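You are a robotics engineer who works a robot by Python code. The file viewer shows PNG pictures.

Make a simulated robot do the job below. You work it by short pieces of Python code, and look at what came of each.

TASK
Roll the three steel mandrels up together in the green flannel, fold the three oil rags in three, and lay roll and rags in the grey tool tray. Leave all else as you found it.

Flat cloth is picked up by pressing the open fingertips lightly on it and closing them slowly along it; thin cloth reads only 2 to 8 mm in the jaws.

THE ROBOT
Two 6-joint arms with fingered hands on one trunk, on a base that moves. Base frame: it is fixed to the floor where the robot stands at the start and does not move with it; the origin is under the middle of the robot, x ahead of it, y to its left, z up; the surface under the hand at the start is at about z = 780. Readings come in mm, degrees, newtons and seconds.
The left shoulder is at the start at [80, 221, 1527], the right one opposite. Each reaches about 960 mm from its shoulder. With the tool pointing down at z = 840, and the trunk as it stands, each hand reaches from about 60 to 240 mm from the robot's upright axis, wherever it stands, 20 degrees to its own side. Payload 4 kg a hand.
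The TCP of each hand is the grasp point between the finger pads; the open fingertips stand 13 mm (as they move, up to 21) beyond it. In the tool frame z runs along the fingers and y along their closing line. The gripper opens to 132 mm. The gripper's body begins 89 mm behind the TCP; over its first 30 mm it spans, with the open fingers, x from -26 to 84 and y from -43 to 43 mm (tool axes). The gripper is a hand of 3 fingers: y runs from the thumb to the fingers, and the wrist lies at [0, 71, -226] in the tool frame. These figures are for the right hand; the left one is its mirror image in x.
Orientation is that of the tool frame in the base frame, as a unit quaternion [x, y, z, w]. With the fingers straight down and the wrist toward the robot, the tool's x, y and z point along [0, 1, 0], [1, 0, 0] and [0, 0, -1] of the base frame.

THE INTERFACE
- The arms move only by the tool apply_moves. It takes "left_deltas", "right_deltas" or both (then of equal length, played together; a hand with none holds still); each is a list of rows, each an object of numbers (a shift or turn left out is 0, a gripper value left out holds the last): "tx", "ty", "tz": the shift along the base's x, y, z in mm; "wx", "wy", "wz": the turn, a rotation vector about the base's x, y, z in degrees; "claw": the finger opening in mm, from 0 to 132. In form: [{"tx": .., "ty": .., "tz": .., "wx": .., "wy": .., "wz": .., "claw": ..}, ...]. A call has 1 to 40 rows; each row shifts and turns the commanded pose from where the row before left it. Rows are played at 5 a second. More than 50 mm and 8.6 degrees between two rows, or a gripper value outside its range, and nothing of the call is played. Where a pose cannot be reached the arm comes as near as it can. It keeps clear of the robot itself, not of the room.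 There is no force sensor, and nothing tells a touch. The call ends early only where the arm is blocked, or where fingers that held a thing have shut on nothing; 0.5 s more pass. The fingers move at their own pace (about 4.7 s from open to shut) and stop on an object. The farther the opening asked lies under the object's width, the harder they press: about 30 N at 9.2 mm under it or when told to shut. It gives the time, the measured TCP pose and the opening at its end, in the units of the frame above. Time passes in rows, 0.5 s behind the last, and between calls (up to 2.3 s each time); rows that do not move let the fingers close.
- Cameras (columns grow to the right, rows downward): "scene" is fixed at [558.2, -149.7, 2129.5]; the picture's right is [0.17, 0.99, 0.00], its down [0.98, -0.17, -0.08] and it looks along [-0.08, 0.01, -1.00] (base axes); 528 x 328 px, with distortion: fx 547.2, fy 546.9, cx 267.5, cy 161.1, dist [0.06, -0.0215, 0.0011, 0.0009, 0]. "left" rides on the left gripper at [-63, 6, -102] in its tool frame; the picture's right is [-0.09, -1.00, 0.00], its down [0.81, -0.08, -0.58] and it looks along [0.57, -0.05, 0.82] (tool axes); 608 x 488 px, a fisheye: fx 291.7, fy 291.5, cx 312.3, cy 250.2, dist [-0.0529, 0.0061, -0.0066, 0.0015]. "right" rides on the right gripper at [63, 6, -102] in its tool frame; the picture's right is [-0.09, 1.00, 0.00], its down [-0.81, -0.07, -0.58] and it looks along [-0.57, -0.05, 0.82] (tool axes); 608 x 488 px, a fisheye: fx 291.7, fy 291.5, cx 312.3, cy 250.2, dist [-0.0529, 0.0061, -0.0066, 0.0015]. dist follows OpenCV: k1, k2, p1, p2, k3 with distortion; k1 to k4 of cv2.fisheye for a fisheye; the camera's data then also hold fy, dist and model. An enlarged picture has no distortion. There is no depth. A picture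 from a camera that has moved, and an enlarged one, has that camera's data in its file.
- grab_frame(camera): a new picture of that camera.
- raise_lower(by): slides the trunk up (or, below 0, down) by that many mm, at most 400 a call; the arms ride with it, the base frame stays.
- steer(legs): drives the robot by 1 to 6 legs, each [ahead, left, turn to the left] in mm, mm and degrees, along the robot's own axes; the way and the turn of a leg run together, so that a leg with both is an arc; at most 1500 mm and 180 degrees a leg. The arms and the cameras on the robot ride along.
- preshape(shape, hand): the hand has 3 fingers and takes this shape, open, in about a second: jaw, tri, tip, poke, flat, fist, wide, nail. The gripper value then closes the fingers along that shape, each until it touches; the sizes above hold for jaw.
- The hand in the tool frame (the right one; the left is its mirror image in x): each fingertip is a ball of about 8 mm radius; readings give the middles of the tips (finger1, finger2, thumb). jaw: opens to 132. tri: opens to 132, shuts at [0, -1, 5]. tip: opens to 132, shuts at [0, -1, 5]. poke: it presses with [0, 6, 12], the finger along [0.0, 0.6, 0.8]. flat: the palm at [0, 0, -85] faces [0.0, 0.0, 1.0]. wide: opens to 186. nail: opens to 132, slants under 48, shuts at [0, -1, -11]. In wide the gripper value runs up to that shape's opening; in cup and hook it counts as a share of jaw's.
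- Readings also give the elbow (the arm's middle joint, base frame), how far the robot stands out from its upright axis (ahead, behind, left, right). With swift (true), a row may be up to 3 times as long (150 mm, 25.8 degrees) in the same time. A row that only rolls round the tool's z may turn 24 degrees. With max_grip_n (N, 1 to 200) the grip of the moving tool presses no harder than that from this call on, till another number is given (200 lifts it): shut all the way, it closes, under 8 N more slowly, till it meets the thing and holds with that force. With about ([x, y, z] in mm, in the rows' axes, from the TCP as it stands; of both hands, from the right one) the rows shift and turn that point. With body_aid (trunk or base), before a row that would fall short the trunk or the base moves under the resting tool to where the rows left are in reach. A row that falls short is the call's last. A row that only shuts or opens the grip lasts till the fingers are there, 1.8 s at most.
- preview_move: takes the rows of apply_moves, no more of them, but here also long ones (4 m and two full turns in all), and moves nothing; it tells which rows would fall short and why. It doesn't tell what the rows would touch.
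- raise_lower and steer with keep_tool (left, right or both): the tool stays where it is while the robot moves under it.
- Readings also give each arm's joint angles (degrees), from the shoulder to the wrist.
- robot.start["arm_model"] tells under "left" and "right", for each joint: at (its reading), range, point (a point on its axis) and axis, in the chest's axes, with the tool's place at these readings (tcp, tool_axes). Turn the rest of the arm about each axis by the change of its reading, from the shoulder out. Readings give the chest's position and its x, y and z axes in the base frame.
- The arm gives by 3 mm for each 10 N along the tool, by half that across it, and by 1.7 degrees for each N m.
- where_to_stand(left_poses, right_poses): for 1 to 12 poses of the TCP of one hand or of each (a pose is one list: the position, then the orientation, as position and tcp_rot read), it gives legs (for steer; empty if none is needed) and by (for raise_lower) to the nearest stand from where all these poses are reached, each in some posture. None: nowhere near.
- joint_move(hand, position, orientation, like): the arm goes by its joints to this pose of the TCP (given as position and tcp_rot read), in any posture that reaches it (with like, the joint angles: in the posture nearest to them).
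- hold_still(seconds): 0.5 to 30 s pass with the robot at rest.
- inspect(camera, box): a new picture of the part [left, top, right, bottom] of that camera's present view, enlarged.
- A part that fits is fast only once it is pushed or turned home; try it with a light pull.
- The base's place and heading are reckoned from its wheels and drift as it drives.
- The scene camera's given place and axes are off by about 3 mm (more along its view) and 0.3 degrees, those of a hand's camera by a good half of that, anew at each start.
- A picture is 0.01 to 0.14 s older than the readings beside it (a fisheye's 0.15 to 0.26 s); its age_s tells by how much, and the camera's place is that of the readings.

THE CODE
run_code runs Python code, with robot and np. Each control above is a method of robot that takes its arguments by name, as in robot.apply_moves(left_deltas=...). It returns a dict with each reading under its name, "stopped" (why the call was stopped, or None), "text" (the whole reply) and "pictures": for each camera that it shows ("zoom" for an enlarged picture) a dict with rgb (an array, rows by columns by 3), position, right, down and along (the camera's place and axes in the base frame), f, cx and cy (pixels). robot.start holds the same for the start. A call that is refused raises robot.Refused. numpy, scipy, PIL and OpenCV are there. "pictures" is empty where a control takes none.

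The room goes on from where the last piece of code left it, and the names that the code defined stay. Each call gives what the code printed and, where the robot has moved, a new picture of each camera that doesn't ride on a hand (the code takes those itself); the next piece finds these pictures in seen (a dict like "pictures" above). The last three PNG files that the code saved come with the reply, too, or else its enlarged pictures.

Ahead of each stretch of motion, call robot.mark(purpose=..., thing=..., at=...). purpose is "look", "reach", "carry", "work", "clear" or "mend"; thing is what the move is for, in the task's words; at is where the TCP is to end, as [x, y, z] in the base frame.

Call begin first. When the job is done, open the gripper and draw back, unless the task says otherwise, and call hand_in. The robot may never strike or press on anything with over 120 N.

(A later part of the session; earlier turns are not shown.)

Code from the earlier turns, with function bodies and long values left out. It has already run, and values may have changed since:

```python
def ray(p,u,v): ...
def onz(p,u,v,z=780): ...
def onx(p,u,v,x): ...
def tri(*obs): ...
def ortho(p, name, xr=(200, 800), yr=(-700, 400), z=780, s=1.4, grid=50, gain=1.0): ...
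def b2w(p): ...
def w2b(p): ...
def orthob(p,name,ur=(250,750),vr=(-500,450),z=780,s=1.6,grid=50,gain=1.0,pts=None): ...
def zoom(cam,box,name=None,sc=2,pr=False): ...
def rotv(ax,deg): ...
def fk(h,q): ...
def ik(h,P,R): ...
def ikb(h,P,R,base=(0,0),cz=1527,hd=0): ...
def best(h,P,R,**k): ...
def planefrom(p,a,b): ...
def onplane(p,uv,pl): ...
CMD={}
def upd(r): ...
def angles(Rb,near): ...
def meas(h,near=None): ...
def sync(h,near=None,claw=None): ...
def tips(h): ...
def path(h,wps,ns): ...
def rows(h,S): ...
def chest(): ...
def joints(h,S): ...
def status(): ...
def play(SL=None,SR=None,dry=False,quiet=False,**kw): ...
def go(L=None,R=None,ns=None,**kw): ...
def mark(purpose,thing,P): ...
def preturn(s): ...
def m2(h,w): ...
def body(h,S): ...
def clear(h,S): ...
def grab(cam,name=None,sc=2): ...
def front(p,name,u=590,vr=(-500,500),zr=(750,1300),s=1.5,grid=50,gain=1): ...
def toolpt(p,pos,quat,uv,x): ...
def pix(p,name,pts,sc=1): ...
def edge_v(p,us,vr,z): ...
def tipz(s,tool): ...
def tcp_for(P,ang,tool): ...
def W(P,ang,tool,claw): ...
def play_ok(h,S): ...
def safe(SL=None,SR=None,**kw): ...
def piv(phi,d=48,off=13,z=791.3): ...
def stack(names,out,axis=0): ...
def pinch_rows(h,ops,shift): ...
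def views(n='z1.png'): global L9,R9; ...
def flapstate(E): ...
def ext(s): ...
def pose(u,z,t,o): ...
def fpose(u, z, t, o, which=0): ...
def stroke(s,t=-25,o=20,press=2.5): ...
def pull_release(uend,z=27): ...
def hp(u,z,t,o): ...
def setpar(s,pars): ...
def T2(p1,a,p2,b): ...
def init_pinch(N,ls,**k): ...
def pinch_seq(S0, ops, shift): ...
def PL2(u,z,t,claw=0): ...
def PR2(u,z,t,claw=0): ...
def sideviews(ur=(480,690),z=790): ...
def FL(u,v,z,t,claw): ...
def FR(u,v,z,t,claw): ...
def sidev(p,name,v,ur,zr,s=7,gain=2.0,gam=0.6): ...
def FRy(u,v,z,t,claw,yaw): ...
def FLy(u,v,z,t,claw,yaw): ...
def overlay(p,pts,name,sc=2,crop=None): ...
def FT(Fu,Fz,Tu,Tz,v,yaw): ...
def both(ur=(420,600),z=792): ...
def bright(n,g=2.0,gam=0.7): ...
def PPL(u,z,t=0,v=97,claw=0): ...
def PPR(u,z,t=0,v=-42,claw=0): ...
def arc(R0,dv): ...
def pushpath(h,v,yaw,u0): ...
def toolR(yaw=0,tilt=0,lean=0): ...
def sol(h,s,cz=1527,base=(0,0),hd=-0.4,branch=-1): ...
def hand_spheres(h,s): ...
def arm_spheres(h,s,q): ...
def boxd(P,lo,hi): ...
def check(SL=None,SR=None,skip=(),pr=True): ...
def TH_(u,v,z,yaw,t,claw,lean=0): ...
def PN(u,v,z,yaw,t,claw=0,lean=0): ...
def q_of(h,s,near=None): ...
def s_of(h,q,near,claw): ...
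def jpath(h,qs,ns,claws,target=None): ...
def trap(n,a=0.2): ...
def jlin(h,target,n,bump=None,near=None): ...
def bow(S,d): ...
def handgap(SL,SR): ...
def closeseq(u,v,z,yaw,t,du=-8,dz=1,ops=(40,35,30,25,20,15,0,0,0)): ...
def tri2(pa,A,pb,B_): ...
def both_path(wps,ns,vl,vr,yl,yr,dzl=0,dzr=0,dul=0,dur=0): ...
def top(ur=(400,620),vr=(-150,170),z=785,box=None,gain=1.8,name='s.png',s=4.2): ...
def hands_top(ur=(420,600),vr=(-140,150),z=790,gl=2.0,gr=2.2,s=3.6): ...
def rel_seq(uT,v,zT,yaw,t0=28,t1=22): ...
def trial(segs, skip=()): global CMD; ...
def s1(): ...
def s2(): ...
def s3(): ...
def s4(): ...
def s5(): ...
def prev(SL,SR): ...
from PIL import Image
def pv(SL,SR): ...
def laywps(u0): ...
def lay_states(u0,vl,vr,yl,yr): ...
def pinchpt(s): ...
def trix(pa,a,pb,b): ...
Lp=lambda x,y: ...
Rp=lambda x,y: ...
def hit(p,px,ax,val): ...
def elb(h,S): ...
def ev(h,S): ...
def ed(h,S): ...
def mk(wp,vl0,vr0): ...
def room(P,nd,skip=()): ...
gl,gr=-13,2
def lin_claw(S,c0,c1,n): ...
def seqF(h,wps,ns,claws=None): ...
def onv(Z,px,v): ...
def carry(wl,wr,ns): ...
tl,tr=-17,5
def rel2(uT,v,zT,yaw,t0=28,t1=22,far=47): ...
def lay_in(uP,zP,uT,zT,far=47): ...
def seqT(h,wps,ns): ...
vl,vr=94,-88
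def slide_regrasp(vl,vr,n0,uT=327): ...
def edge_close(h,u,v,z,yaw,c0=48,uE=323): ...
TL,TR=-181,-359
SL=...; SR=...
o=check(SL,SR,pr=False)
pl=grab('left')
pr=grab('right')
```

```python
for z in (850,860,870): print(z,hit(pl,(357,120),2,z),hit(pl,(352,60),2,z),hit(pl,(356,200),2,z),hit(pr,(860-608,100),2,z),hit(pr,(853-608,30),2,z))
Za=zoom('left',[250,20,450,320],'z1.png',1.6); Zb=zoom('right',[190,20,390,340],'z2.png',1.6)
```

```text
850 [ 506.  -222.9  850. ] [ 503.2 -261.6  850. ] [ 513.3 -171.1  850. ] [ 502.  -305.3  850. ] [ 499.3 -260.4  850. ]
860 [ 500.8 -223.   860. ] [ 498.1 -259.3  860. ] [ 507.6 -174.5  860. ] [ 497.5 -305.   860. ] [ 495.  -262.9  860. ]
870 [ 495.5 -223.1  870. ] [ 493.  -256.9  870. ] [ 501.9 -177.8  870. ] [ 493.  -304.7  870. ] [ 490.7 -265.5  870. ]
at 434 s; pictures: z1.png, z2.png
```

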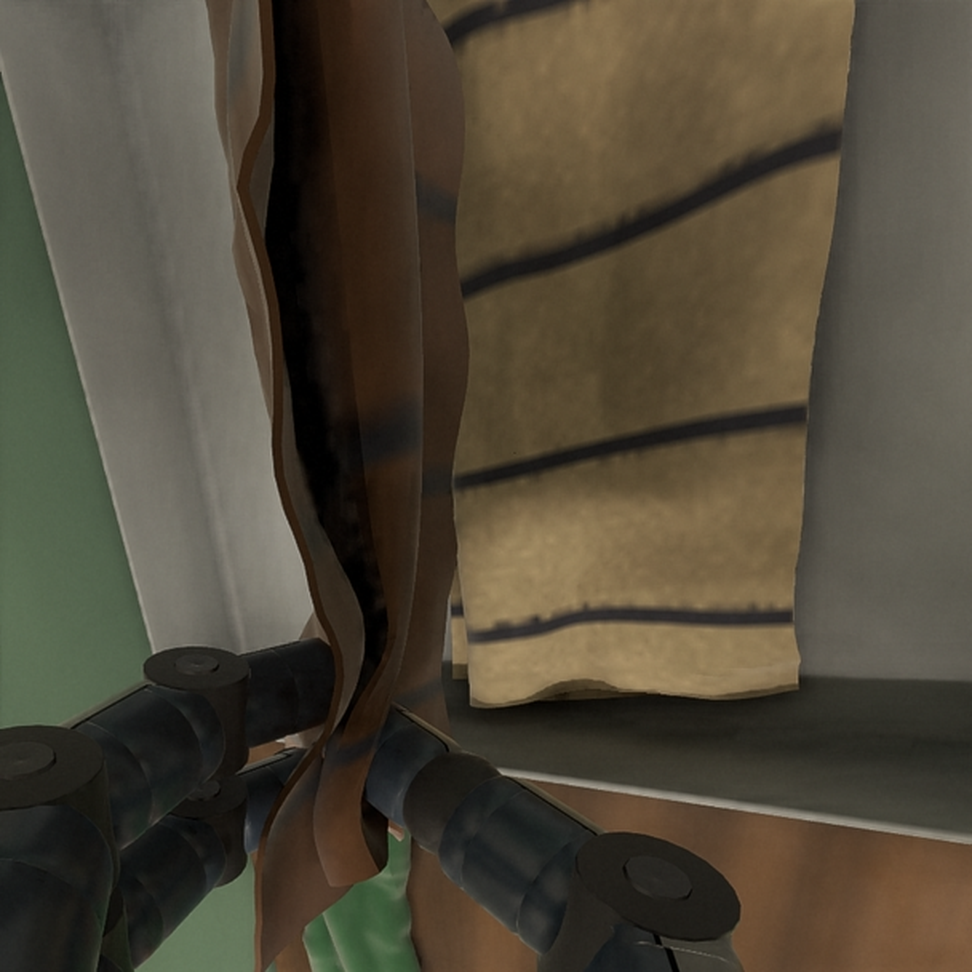

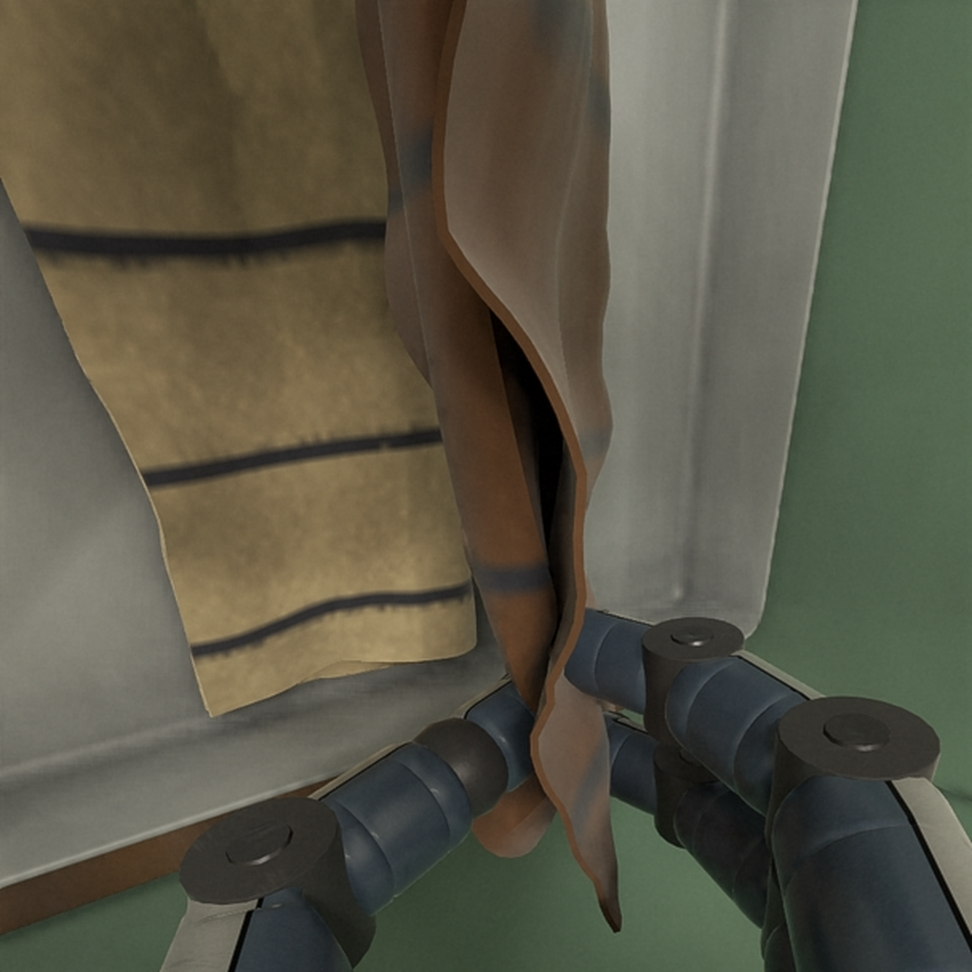

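```python
def lay_on(uF,zS,L=64):
    w=[(uF-8,zS+L+22,36),(uF-7,zS+L+2,35),(uF-24,zS+L-12,33),(uF-46,zS+34,30),(uF-64,zS+19,28)]
    SL,SR=carry([(u,TL,z,tl,t) for u,z,t in w],[(u,TR,z,tr,t) for u,z,t in w],[3,2,2,2,2])
    return np.vstack([SL,rel2(uF-70,TL,zS+15,tl)]),np.vstack([SR,rel2(uF-70,TR,zS+15,tr)])
SL,SR=lay_on(536,798)
o=check(SL,SR); print(pv(SL,SR)); assert pv(SL,SR)=='OK' and min(v[0] for k,v in o.items() if 'tray' in k)>5 and o['hands'][0]>3
r=safe(SL,SR)
pl=grab('left'); pr=grab('right')
Image.fromarray(np.clip(np.hstack([pl['rgb'],pr['rgb']])*1.4,0,255).astype('uint8')).save('h.png')
Zs=top((340,680),(-430,-110),z=800,gain=1.6,s=2.8)
```

```text
left end q [-50, 30, 39, 10, -84, 30]
right end q [22, -1, 82, -8, -97, -27]
left {'tips': (22, 10), 'edge': (22, 10), 'trayN': (9, 15), 'trayL': (10, 9), 'margin': (24, 0), '-dq': (-7, 1), 'minu': (352, 15)}
right {'tips': (22, 10), 'edge': (22, 10), 'rwall': (34, 0), 'trayN': (7, 15), 'trayR': (21, 10), 'margin': (17, 0), '-dq': (-5, 1), 'minu': (351, 15)}
hands (9, 15)
OK
left cmd [437.1, -186.5, 825.0, -17.0, 22.0, 0.0, 27.0] 
    meas [437.8, -186.1, 822.1, -16.9, 22.1, 0.1, 27.5] q [-49.8, 29.9, 0.0, 38.3, 9.7, -83.4, 30.6] 
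    tips [[455.5, -203.9, 825.5], [461.8, -180.8, 825.3], [418.8, -180.3, 809.6]]
right cmd [437.8, -357.4, 825.0, 5.0, 22.0, 0.0, 27.0] 
    meas [437.0, -357.2, 822.7, 5.0, 21.7, -0.2, 27.0] q [21.8, -1.0, 0.0, 81.8, -8.4, -96.9, -26.6] 
    tips [[457.2, -343.2, 826.0], [459.3, -367.9, 826.4], [417.1, -358.6, 810.6]]
t 438.0 chest [1.9, -2.9, 1527.2] base [-2.6, -0.8, -20.8] stopped None
at 438 s; pictures: scene, h.png, s.png
```

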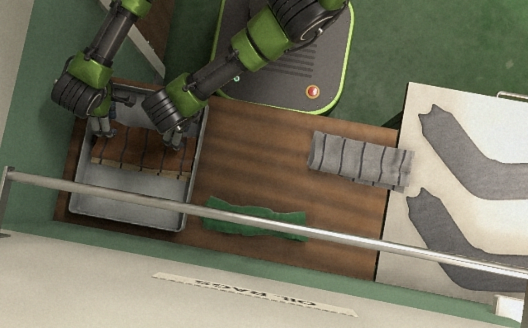

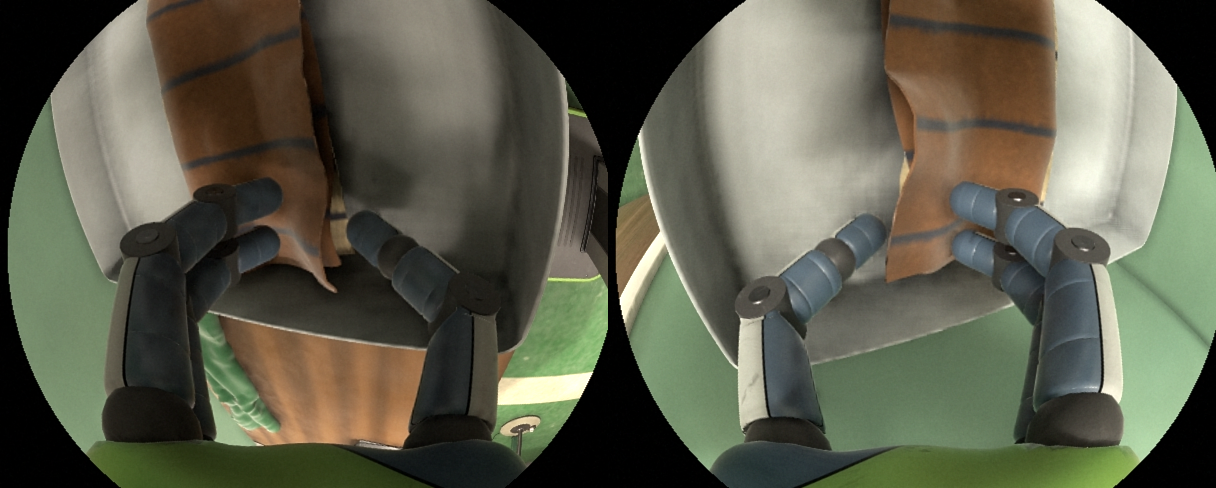

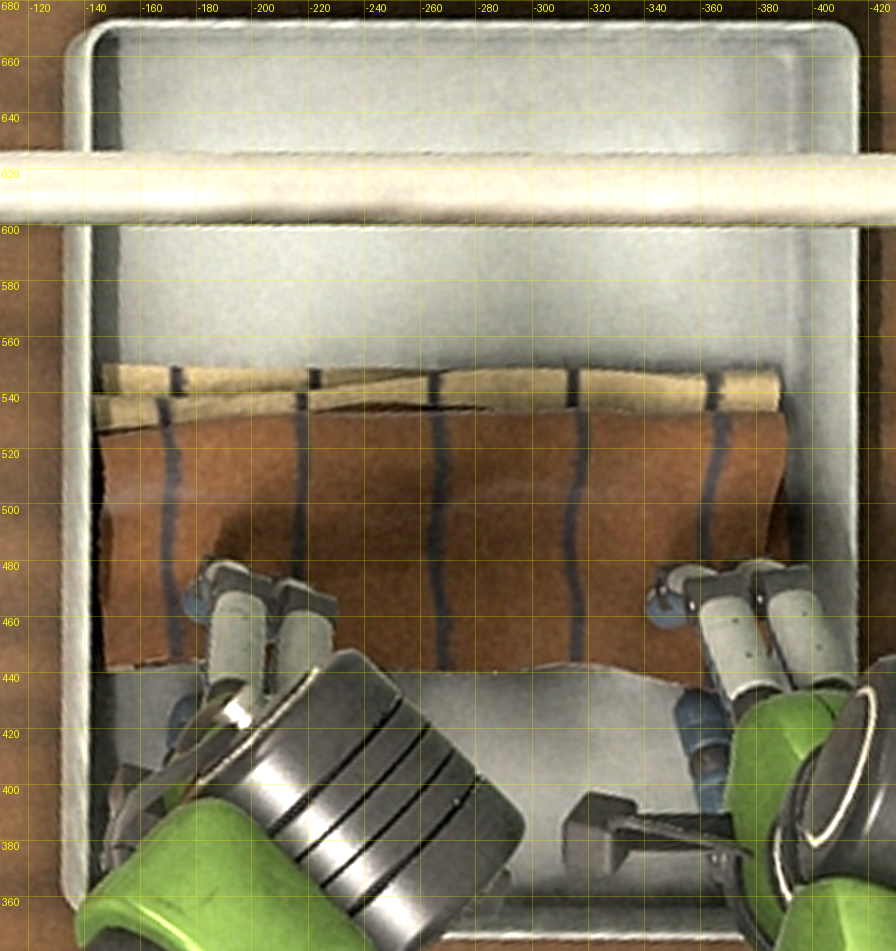

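```python
ns=[3,6,7,3,3,6]
SL=seqT('left',[(424,-178,880,-17,26,27),(430,0,900,-19,30,48),(414,290,850,-23,27,48),(410,325,808,-23,25,48),(410,325,791.8,-23,25,48),(404,265,791.8,-21,26,48)],[3,5,7,3,2,5])
SR=seqT('right',[(424,-356,880,5,26,27),(425,-183,902,4,30,48),(406,106,850,3,27,48),(402,150,808,3,25,48),(402,150,792.2,3,25,48),(397,90,792.2,5,26,48)],[3,5,7,3,2,5])
o=check(SL,SR); print(handgap(SL,SR),pv(SL,SR),play_ok('left',SL),play_ok('right',SR)); play(SL,SR,dry=True);
```

```text
left end q [9, -7, 85, -7, -90, -29]
right end q [-45, 13, 62, 9, -86, 39]
left {'tips': (2, 19), 'edge': (2, 19), 'trayN': (15, 0), 'trayL': (19, 0), 'margin': (9, 7), '-dq': (-11, 1), 'minu': (335, 24)}
right {'tips': (2, 19), 'edge': (2, 19), 'rwall': (41, 0), 'trayN': (14, 0), 'trayL': (47, 8), 'trayR': (26, 0), 'margin': (8, 7), '-dq': (-9, 6), 'minu': (327, 24)}
hands (7, 24)
[9, 11, 12, 12, 13, 15, 16, 17, 18, 20, 21, 22, 22, 21, 18, 14, 9, 7, 7, 7, 7, 7, 7, 7, 7] OK True True
left rows 25 max step 49.7 mm 1.7 deg min margin 9 max dq 11 end q [9.0, -7.0, 85.0, -7.0, -90.0, -29.0]
right rows 25 max step 48.8 mm 1.7 deg min margin 8 max dq 9 end q [-45.0, 13.0, 62.0, 9.0, -86.0, 39.0]
every row is in reach
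left fingertips at the last pose, as now bent (base frame): [[500.0, 67.0, 812.0], [516.0, 85.0, 812.0], [478.0, 102.0, 794.0]]
right fingertips at the last pose, as now bent (base frame): [[453.0, -55.0, 812.0], [446.0, -79.0, 812.0], [411.0, -56.0, 794.0]]
at 438 s; pictures: scene
```

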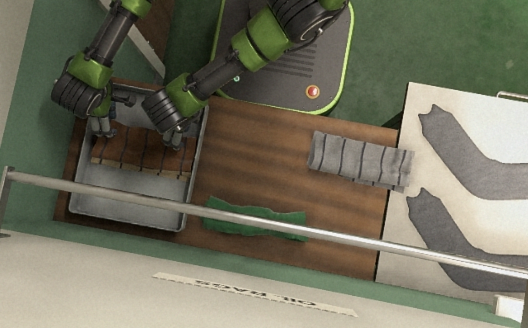

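```python
mark('reach','folded grey oil rag',SL[-1])
r=safe(SL,SR)
pl=grab('left'); pr=grab('right')
Image.fromarray(np.clip(np.hstack([pl['rgb'],pr['rgb']])*1.2,0,255).astype('uint8')).save('h.png')
top((340,680),(-430,-110),z=805,gain=1.6,s=2.6,name='t1.png')
Zs=top((320,560),(0,440),z=788,gain=1.3,s=2.6)
```

```text
left cmd [429.6, 255.2, 809.6, -21.0, 26.0, 0.0, 48.0] 
    meas [431.0, 258.1, 809.6, -21.0, 26.0, 0.3, 46.7] q [8.7, -6.8, 0.0, 85.2, -7.2, -90.4, -29.1] 
    tips [[456.4, 236.3, 819.3], [463.9, 258.5, 818.6], [405.0, 267.4, 791.6]]
right cmd [424.4, 92.4, 810.0, 5.0, 26.0, 0.0, 48.0] 
    meas [424.2, 95.6, 809.9, 4.9, 25.7, 0.0, 47.2] q [-45.3, 12.7, 0.0, 62.3, 9.3, -85.9, 38.7] 
    tips [[453.4, 109.9, 819.8], [456.3, 86.7, 818.8], [397.4, 92.9, 792.1]]
t 443.5 chest [1.8, 0.8, 1527.3] base [-2.6, -0.8, -20.8] stopped None
at 444 s; pictures: scene, h.png, t1.png, s.png
```

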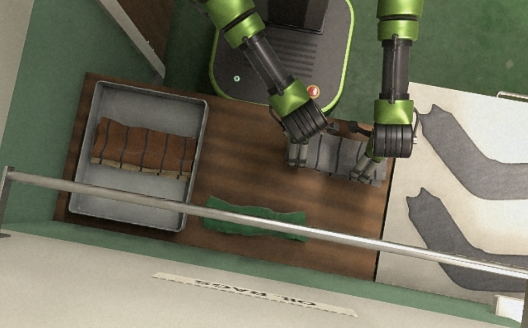

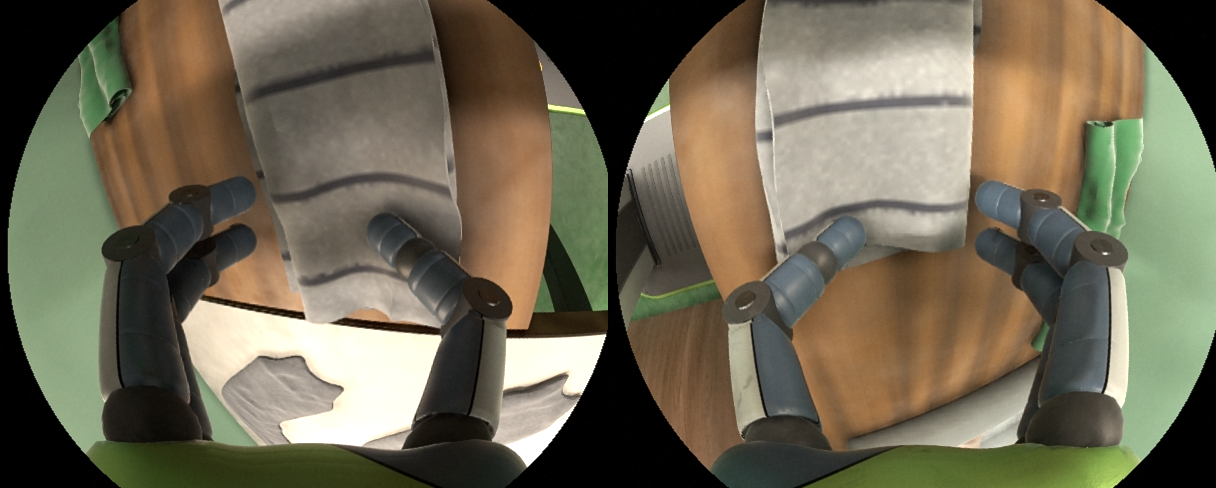

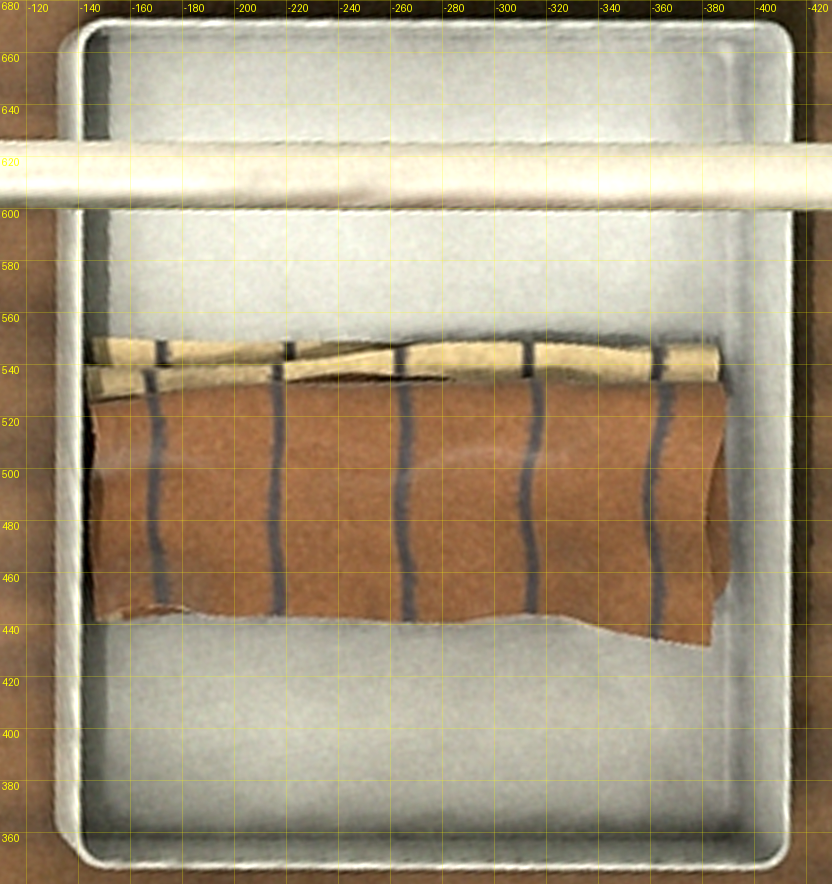

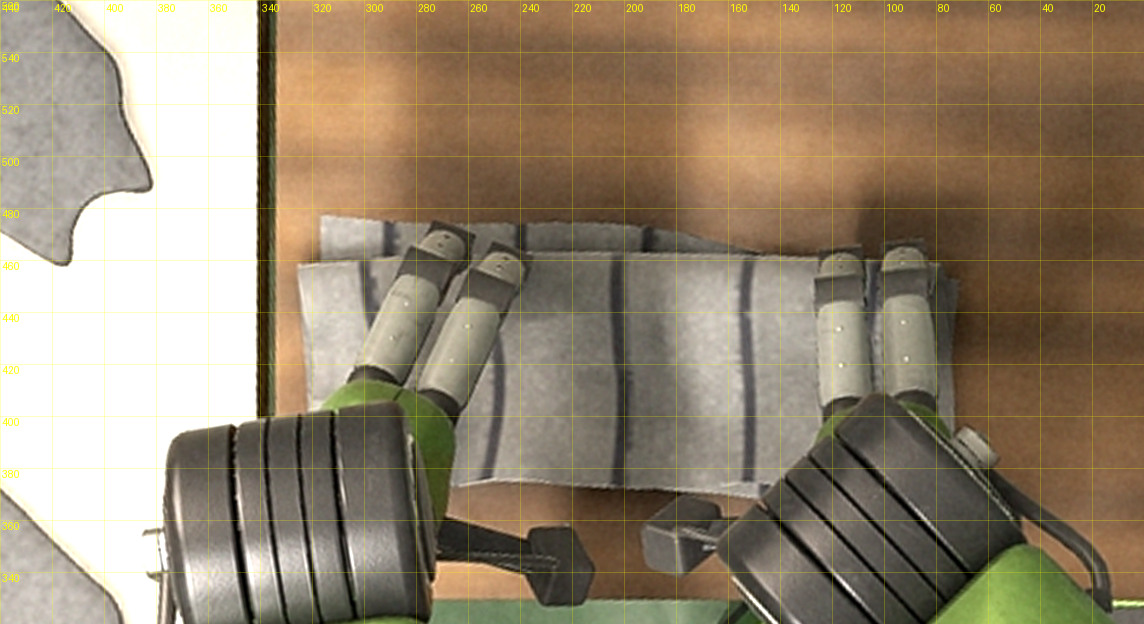

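```python
vl,vr=116,-66
out=[]
for h,vT,vF,gT,g,zT,zF,uM in (('left',95,vl,-21,gl,791.8,790.5,385),('right',-80,vr,5,gr,792.2,790.8,380)):
    A=seqT(h,[(uM,vT+62,zT,gT,27,48),(327,vT,zT,gT,30,48)],[6,6]); keep=CMD[h].copy(); CMD[h]=A[-1].copy()
    f=FLy(329,vF,zF,43,48,g); th=f[:3]+toolR(*f[3:6])@np.array((0,-32.5,4))
    Bq=seqT(h,[(323,vT+3,812,gT,32,48),(284,(vT+3*th[1])/4,808,(gT+2*g)/3,35,48),(273,th[1],780,g,39,48),(th[0],th[1],th[2],g,43,48)],[2,2,2,3])
    CMD[h]=keep; out.append(np.vstack([A,Bq]))
SL,SR=out
o=check(SL,SR); print(pv(SL,SR))
assert pv(SL,SR)=='OK' and o['hands'][0]>5
mark('work','slide folded grey oil rag to the bench edge',SL[-1])
r=safe(SL,SR)
views()
Zs=top((260,500),(-160,260),z=788,gain=1.3,s=2.8)
```

```text
left end q [-31, -28, 90, -1, -60, 19]
right end q [-51, -21, 86, -2, -63, 50]
left {'tips': (-43, 20), 'edge': (2, 0), 'margin': (24, 3), '-dq': (-5, 17), 'minu': (141, 20)}
right {'tips': (-42, 20), 'edge': (2, 0), 'trayN': (45, 14), 'trayL': (38, 11), 'margin': (26, 6), '-dq': (-6, 15), 'minu': (138, 20)}
hands (7, 0)
OK
left cmd [302.9, 122.0, 772.3, -13.0, 43.0, 0.0, 48.0] 
    meas [302.0, 123.5, 771.5, -13.0, 43.2, -0.1, 48.1] q [-31.1, -27.9, 0.0, 90.0, -1.0, -59.0, 18.7] 
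    tips [[325.7, 106.4, 790.4], [331.5, 128.4, 790.4], [282.7, 127.6, 745.6]]
right cmd [302.2, -66.9, 772.6, 2.0, 43.0, 0.0, 48.0] 
    meas [300.3, -65.8, 771.7, 2.0, 42.8, -0.1, 49.1] q [-51.9, -21.3, 0.0, 86.3, -2.4, -63.2, 50.9] 
    tips [[327.3, -52.6, 790.0], [328.5, -76.9, 790.4], [277.7, -66.6, 745.6]]
t 448.4 chest [-0.3, 0.0, 1527.3] base [-2.6, -0.8, -20.8] stopped None
at 448 s; pictures: scene, z1.png, z2.png, s.png
```

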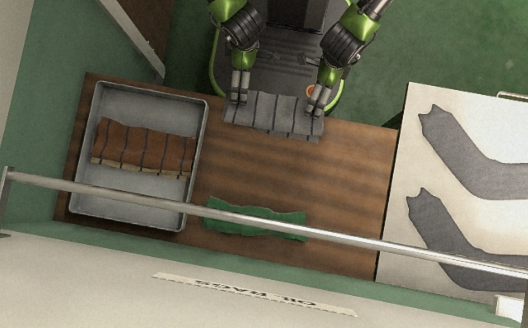

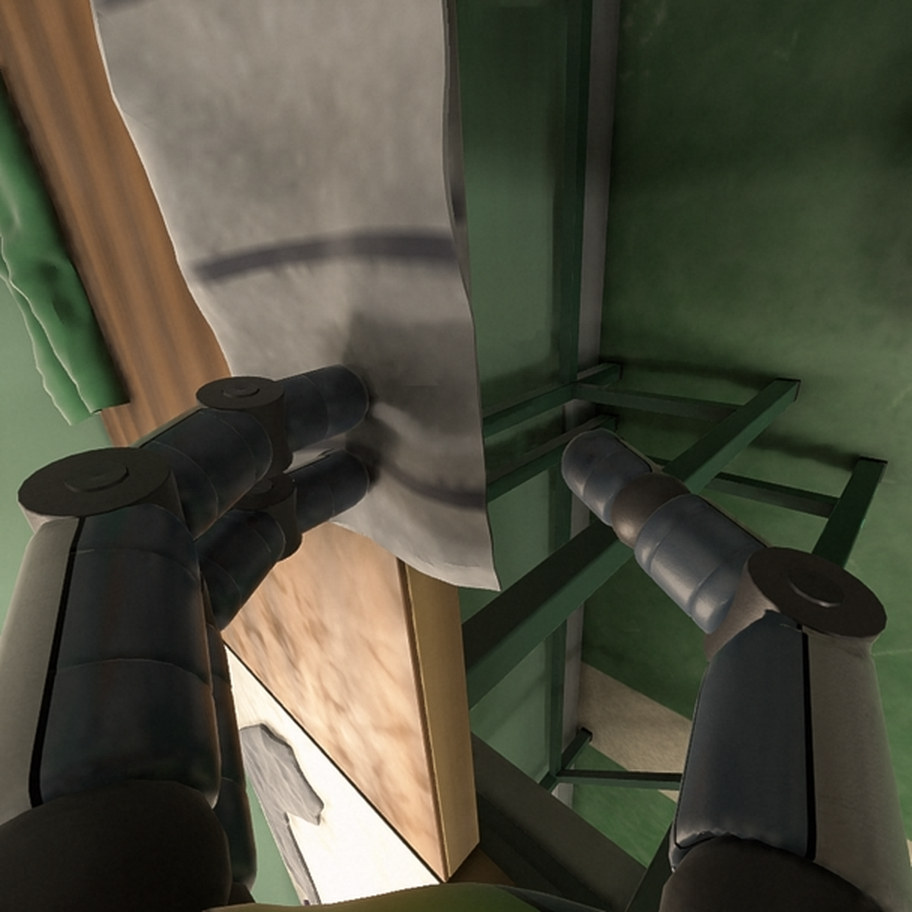

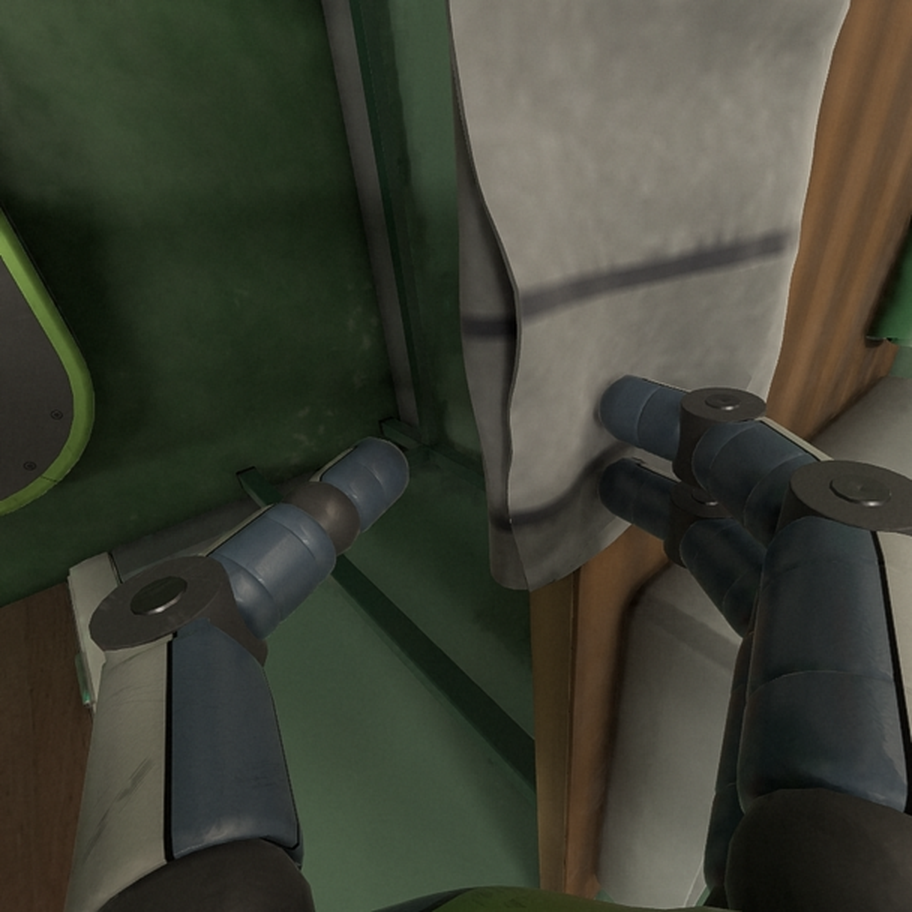

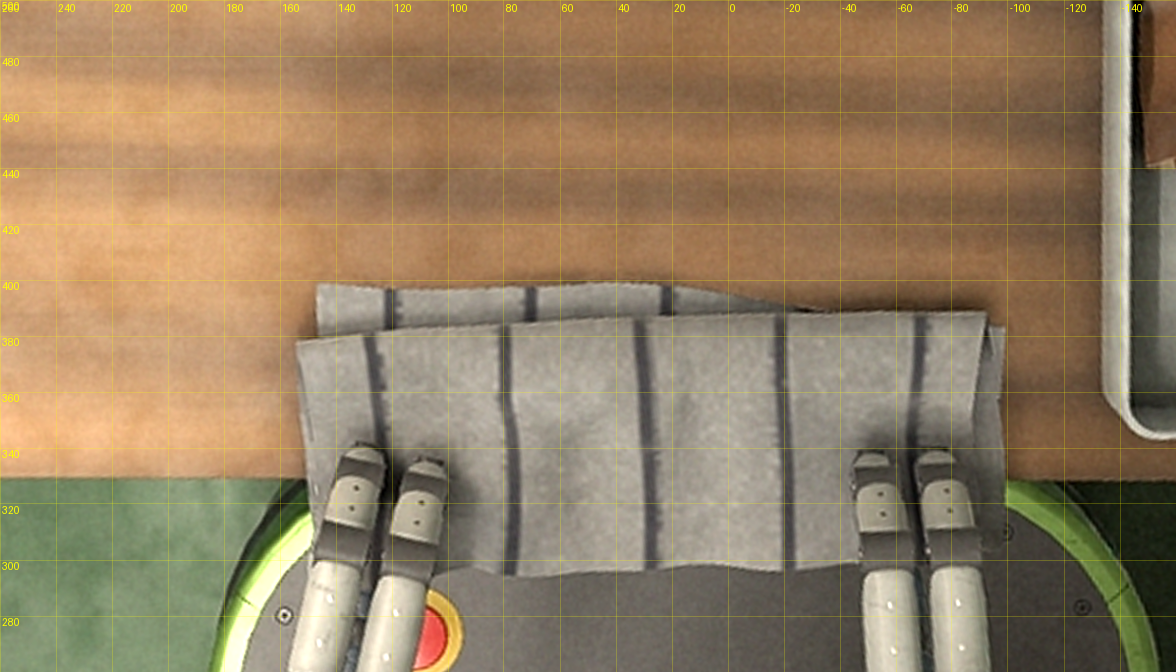

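```python
SL=edge_close('left',329,vl,790.5,gl); SR=edge_close('right',329,vr,790.8,gr,uE=322.5)
o=check(SL,SR,pr=False); assert pv(SL,SR)=='OK'
mark('reach','folded grey oil rag',SL[-1])
r=safe(SL,SR)
views()
```

```text
left cmd [312.9, 118.3, 786.8, -13.0, 52.0, 0.0, 0.0] 
    meas [313.1, 119.2, 786.3, -12.9, 52.2, -0.2, 0.0] q [-34.9, -29.9, 0.0, 90.1, -5.9, -49.0, 25.5] 
    tips [[322.0, 104.4, 790.2], [327.8, 127.8, 791.6], [312.1, 119.2, 776.8]]
right cmd [312.1, -66.4, 787.1, 2.0, 52.0, 0.0, 0.0] 
    meas [310.2, -64.9, 786.0, 1.8, 51.9, -0.1, 0.0] q [-57.5, -22.7, 0.0, 86.3, -11.7, -57.4, 61.4] 
    tips [[322.2, -52.5, 789.7], [321.8, -76.8, 789.3], [309.9, -65.2, 775.4]]
t 451.0 chest [-0.2, 0.3, 1527.3] base [-2.6, -0.8, -20.8] stopped None
at 451 s; pictures: scene, z1.png, z2.png
```

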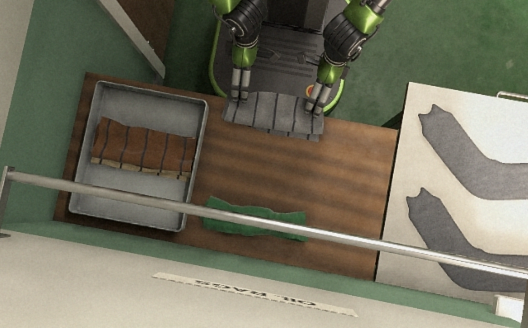

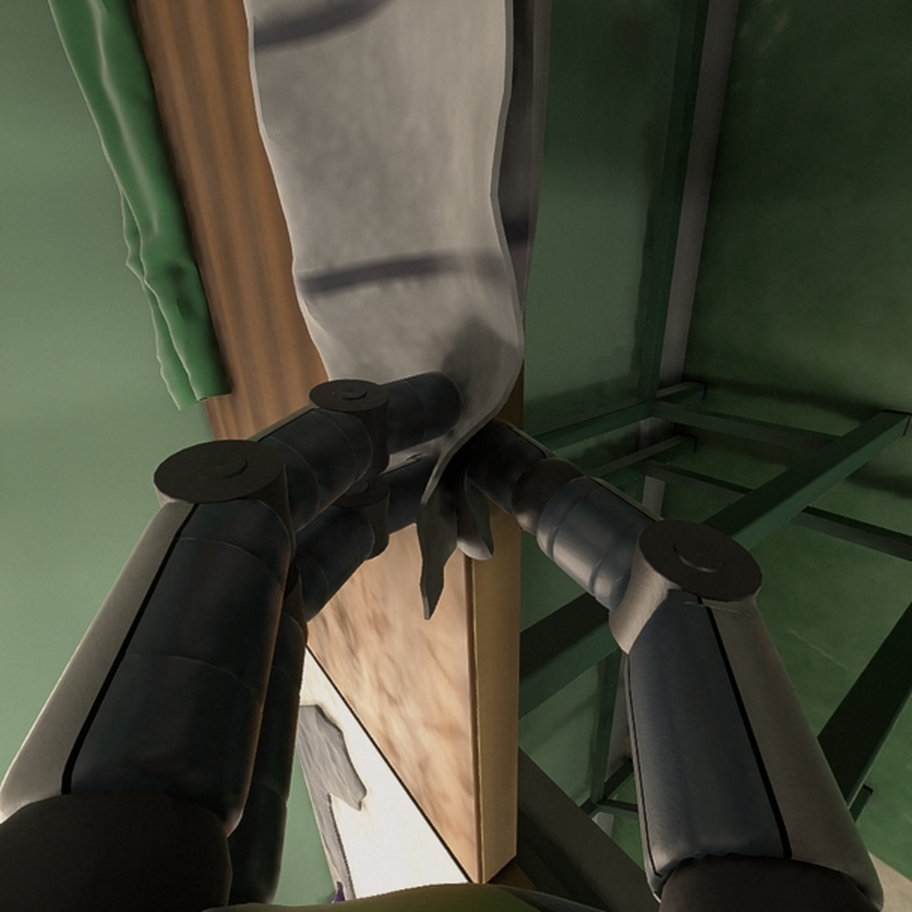

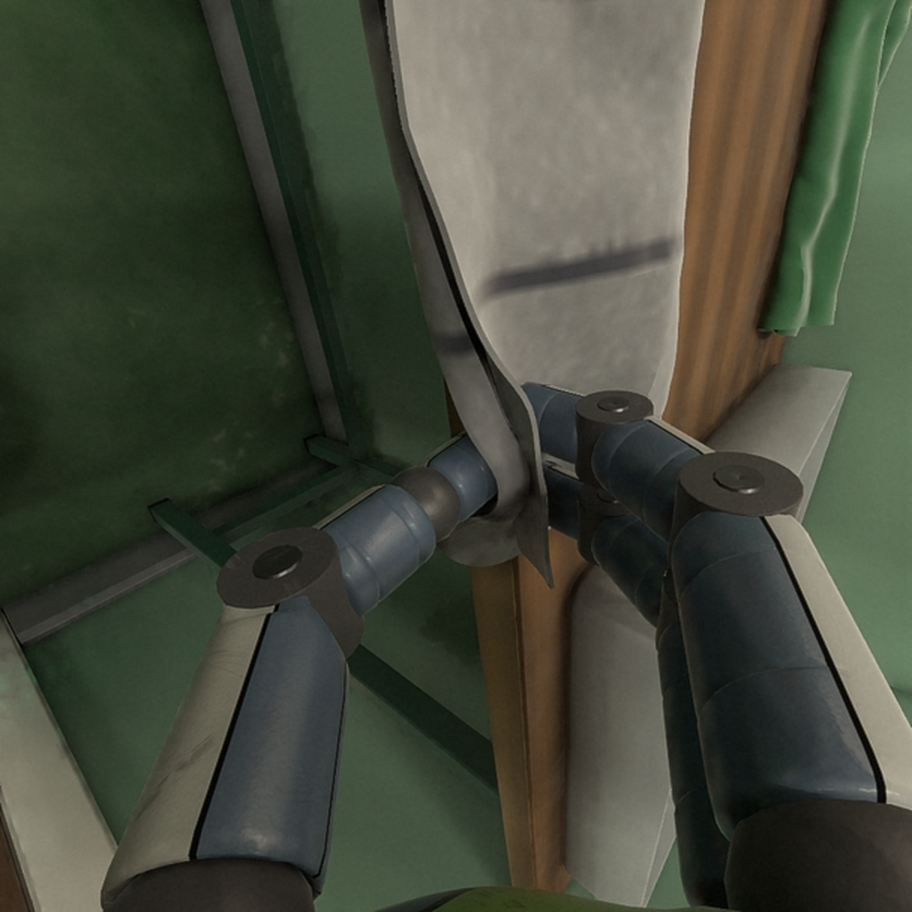

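```python
SL,SR=carry([(328,vl,830,gl,50),(385,100,925,gl,46),(465,-45,948,-15,40),(505,TL,928,tl,36)],[(327,vr,830,gr,50),(385,-82,925,gr,46),(465,-225,948,3,40),(505,TR,928,tr,36)],[3,4,5,5])
o=check(SL,SR,pr=False); assert pv(SL,SR)=='OK'
mark('carry','folded grey oil rag',PN(468,TL,826,tl,28))
r=safe(SL,SR)
pl=grab('left'); pr=grab('right')
Za=zoom('left',[250,20,550,320],'z1.png',1.6); Zb=zoom('right',[90,20,410,340],'z2.png',1.6)
Zs=top((400,680),(-430,-110),z=875,gain=1.5,s=3)
Image.open('z1.png').save('z1.png')
```

```text
left cmd [502.9, -180.4, 930.1, -17.0, 36.0, 0.0, 0.0] 
    meas [503.9, -179.9, 928.3, -16.9, 36.2, 0.1, 0.0] q [-47.2, 21.3, 0.0, 68.5, 1.8, -93.0, 30.5] 
    tips [[509.7, -194.1, 927.9], [518.3, -171.1, 929.4], [501.3, -179.3, 921.6]]
right cmd [502.8, -359.2, 930.1, 5.0, 36.0, 0.0, 0.0] 
    meas [501.7, -358.9, 927.3, 5.2, 35.9, -0.0, 0.0] q [22.5, -1.3, 0.0, 97.8, -2.0, -100.0, -28.0] 
    tips [[510.7, -346.6, 927.6], [513.6, -369.3, 927.4], [500.3, -359.3, 921.1]]
t 455.3 chest [2.1, -2.5, 1527.2] base [-2.6, -0.8, -20.8] stopped None
at 455 s; pictures: scene, z2.png, s.png, z1.png
```

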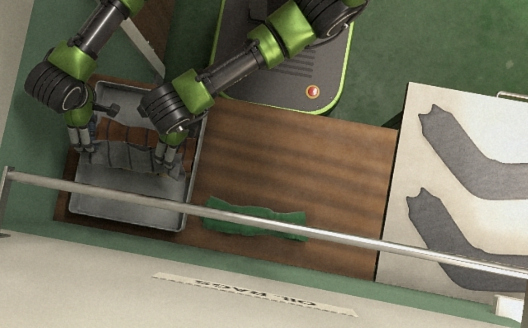

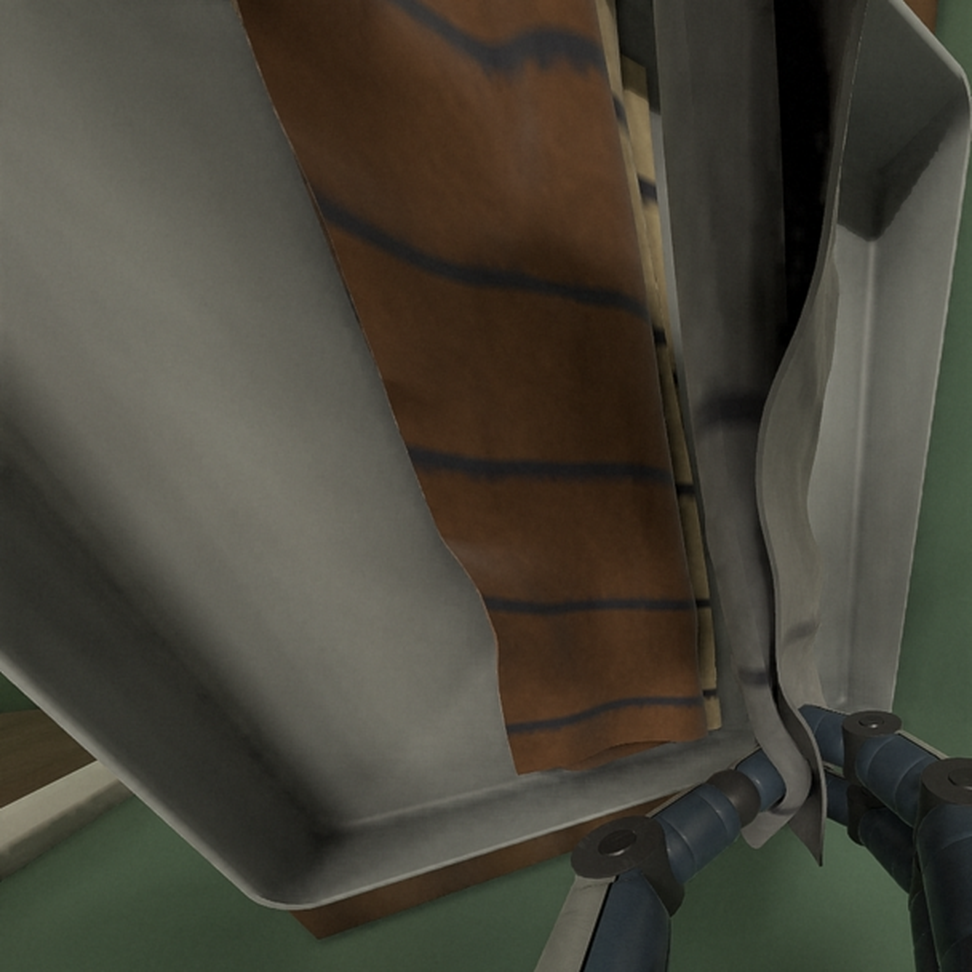

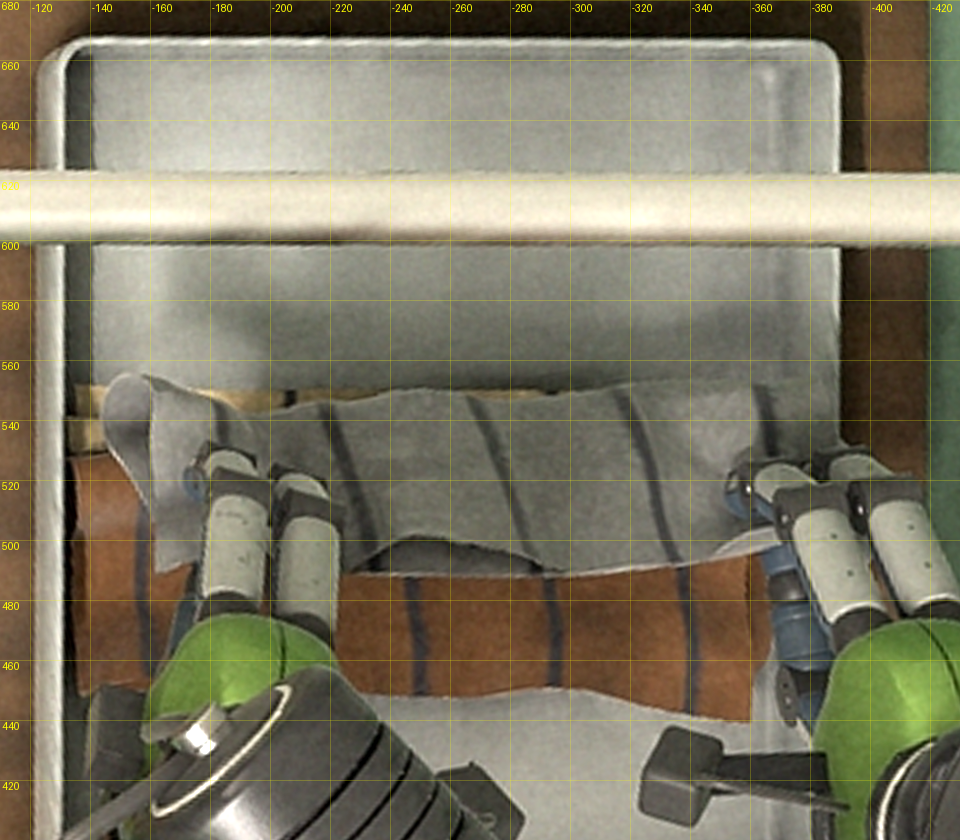

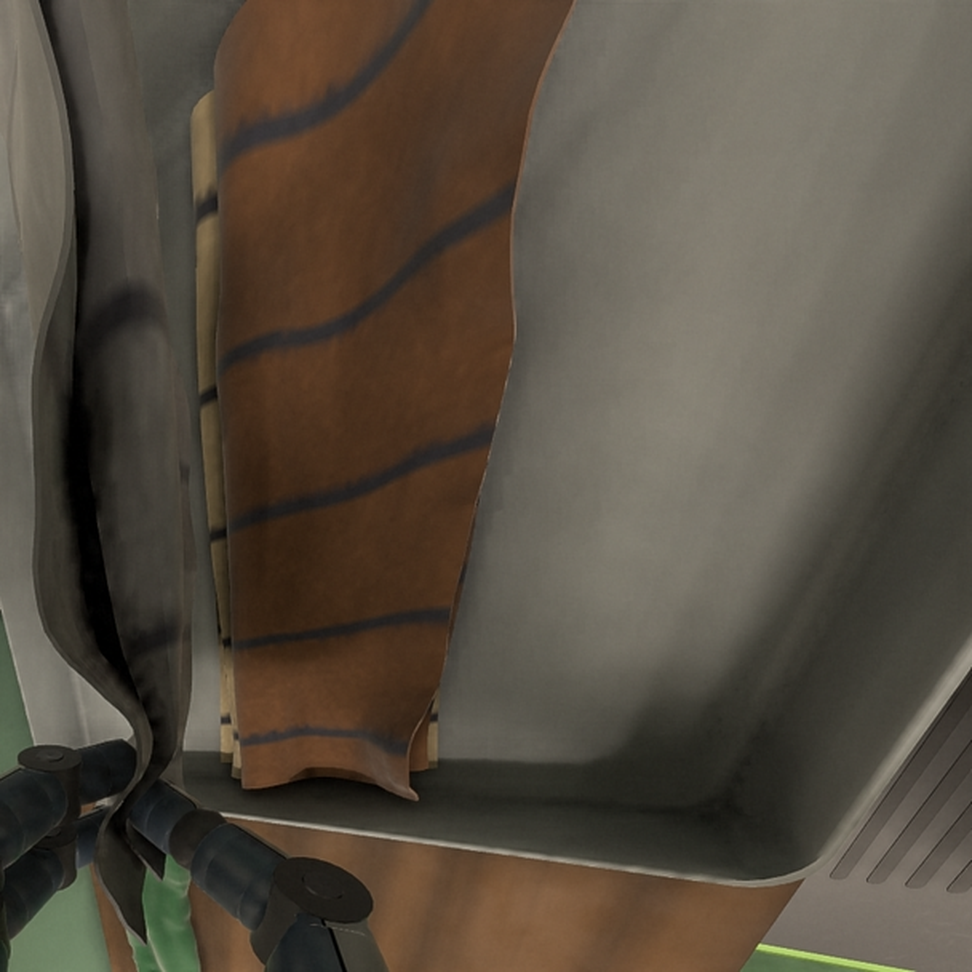

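```python
TL,TR=-184,-361
def lay_on(uF,zS,L=64,far=47):
    w=[(uF-10,zS+L+22,36),(uF-9,zS+L+2,35),(uF-24,zS+L-12,33),(uF-44,zS+34,30),(uF-60,zS+19,28)]
    SL,SR=carry([(u,TL,z,tl,t) for u,z,t in w],[(u,TR,z,tr,t) for u,z,t in w],[3,2,2,2,2])
    return np.vstack([SL,rel2(uF-66,TL,zS+15,tl,far=far)]),np.vstack([SR,rel2(uF-66,TR,zS+15,tr,far=far)])
SL,SR=lay_on(531,807,66,far=44)
o=check(SL,SR); print(pv(SL,SR)); assert pv(SL,SR)=='OK' and min(v[0] for k,v in o.items() if 'tray' in k)>5 and o['hands'][0]>3
r=safe(SL,SR)
pl=grab('left'); pr=grab('right')
Image.fromarray(np.clip(np.hstack([pl['rgb'],pr['rgb']])*1.4,0,255).astype('uint8')).save('h.png')
top((540,700),(-140,200),z=790,gain=1.8,s=4,name='t1.png')
Zs=top((340,680),(-430,-110),z=812,gain=1.6,s=2.8)
```

```text
left end q [-50, 30, 41, 10, -86, 31]
right end q [22, -1, 83, -8, -99, -27]
left {'tips': (31, 10), 'edge': (31, 10), 'trayN': (13, 15), 'trayL': (13, 10), 'margin': (23, 0), '-dq': (-5, 1), 'minu': (354, 15)}
right {'tips': (31, 10), 'edge': (31, 10), 'rwall': (32, 2), 'trayN': (12, 15), 'trayR': (20, 10), 'margin': (16, 0), '-dq': (-4, 1), 'minu': (353, 15)}
hands (8, 15)
OK
left cmd [439.1, -189.5, 834.0, -17.0, 22.0, 0.0, 27.0] 
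    meas [440.1, -189.5, 831.4, -16.8, 21.9, -0.2, 25.9] q [-49.7, 29.6, 0.0, 40.6, 9.9, -85.3, 30.8] 
    tips [[457.6, -207.0, 835.0], [463.9, -184.1, 834.5], [421.3, -183.6, 819.0]]
right cmd [439.8, -359.4, 834.0, 5.0, 22.0, 0.0, 27.0] 
    meas [439.1, -359.5, 831.1, 5.1, 21.7, 0.1, 27.8] q [22.2, -0.7, 0.0, 83.0, -8.4, -98.5, -27.4] 
    tips [[459.8, -345.8, 835.1], [462.4, -369.0, 834.3], [419.9, -361.6, 819.1]]
t 459.2 chest [2.0, -3.0, 1527.2] base [-2.6, -0.8, -20.8] stopped None
at 459 s; pictures: scene, h.png, t1.png, s.png
```

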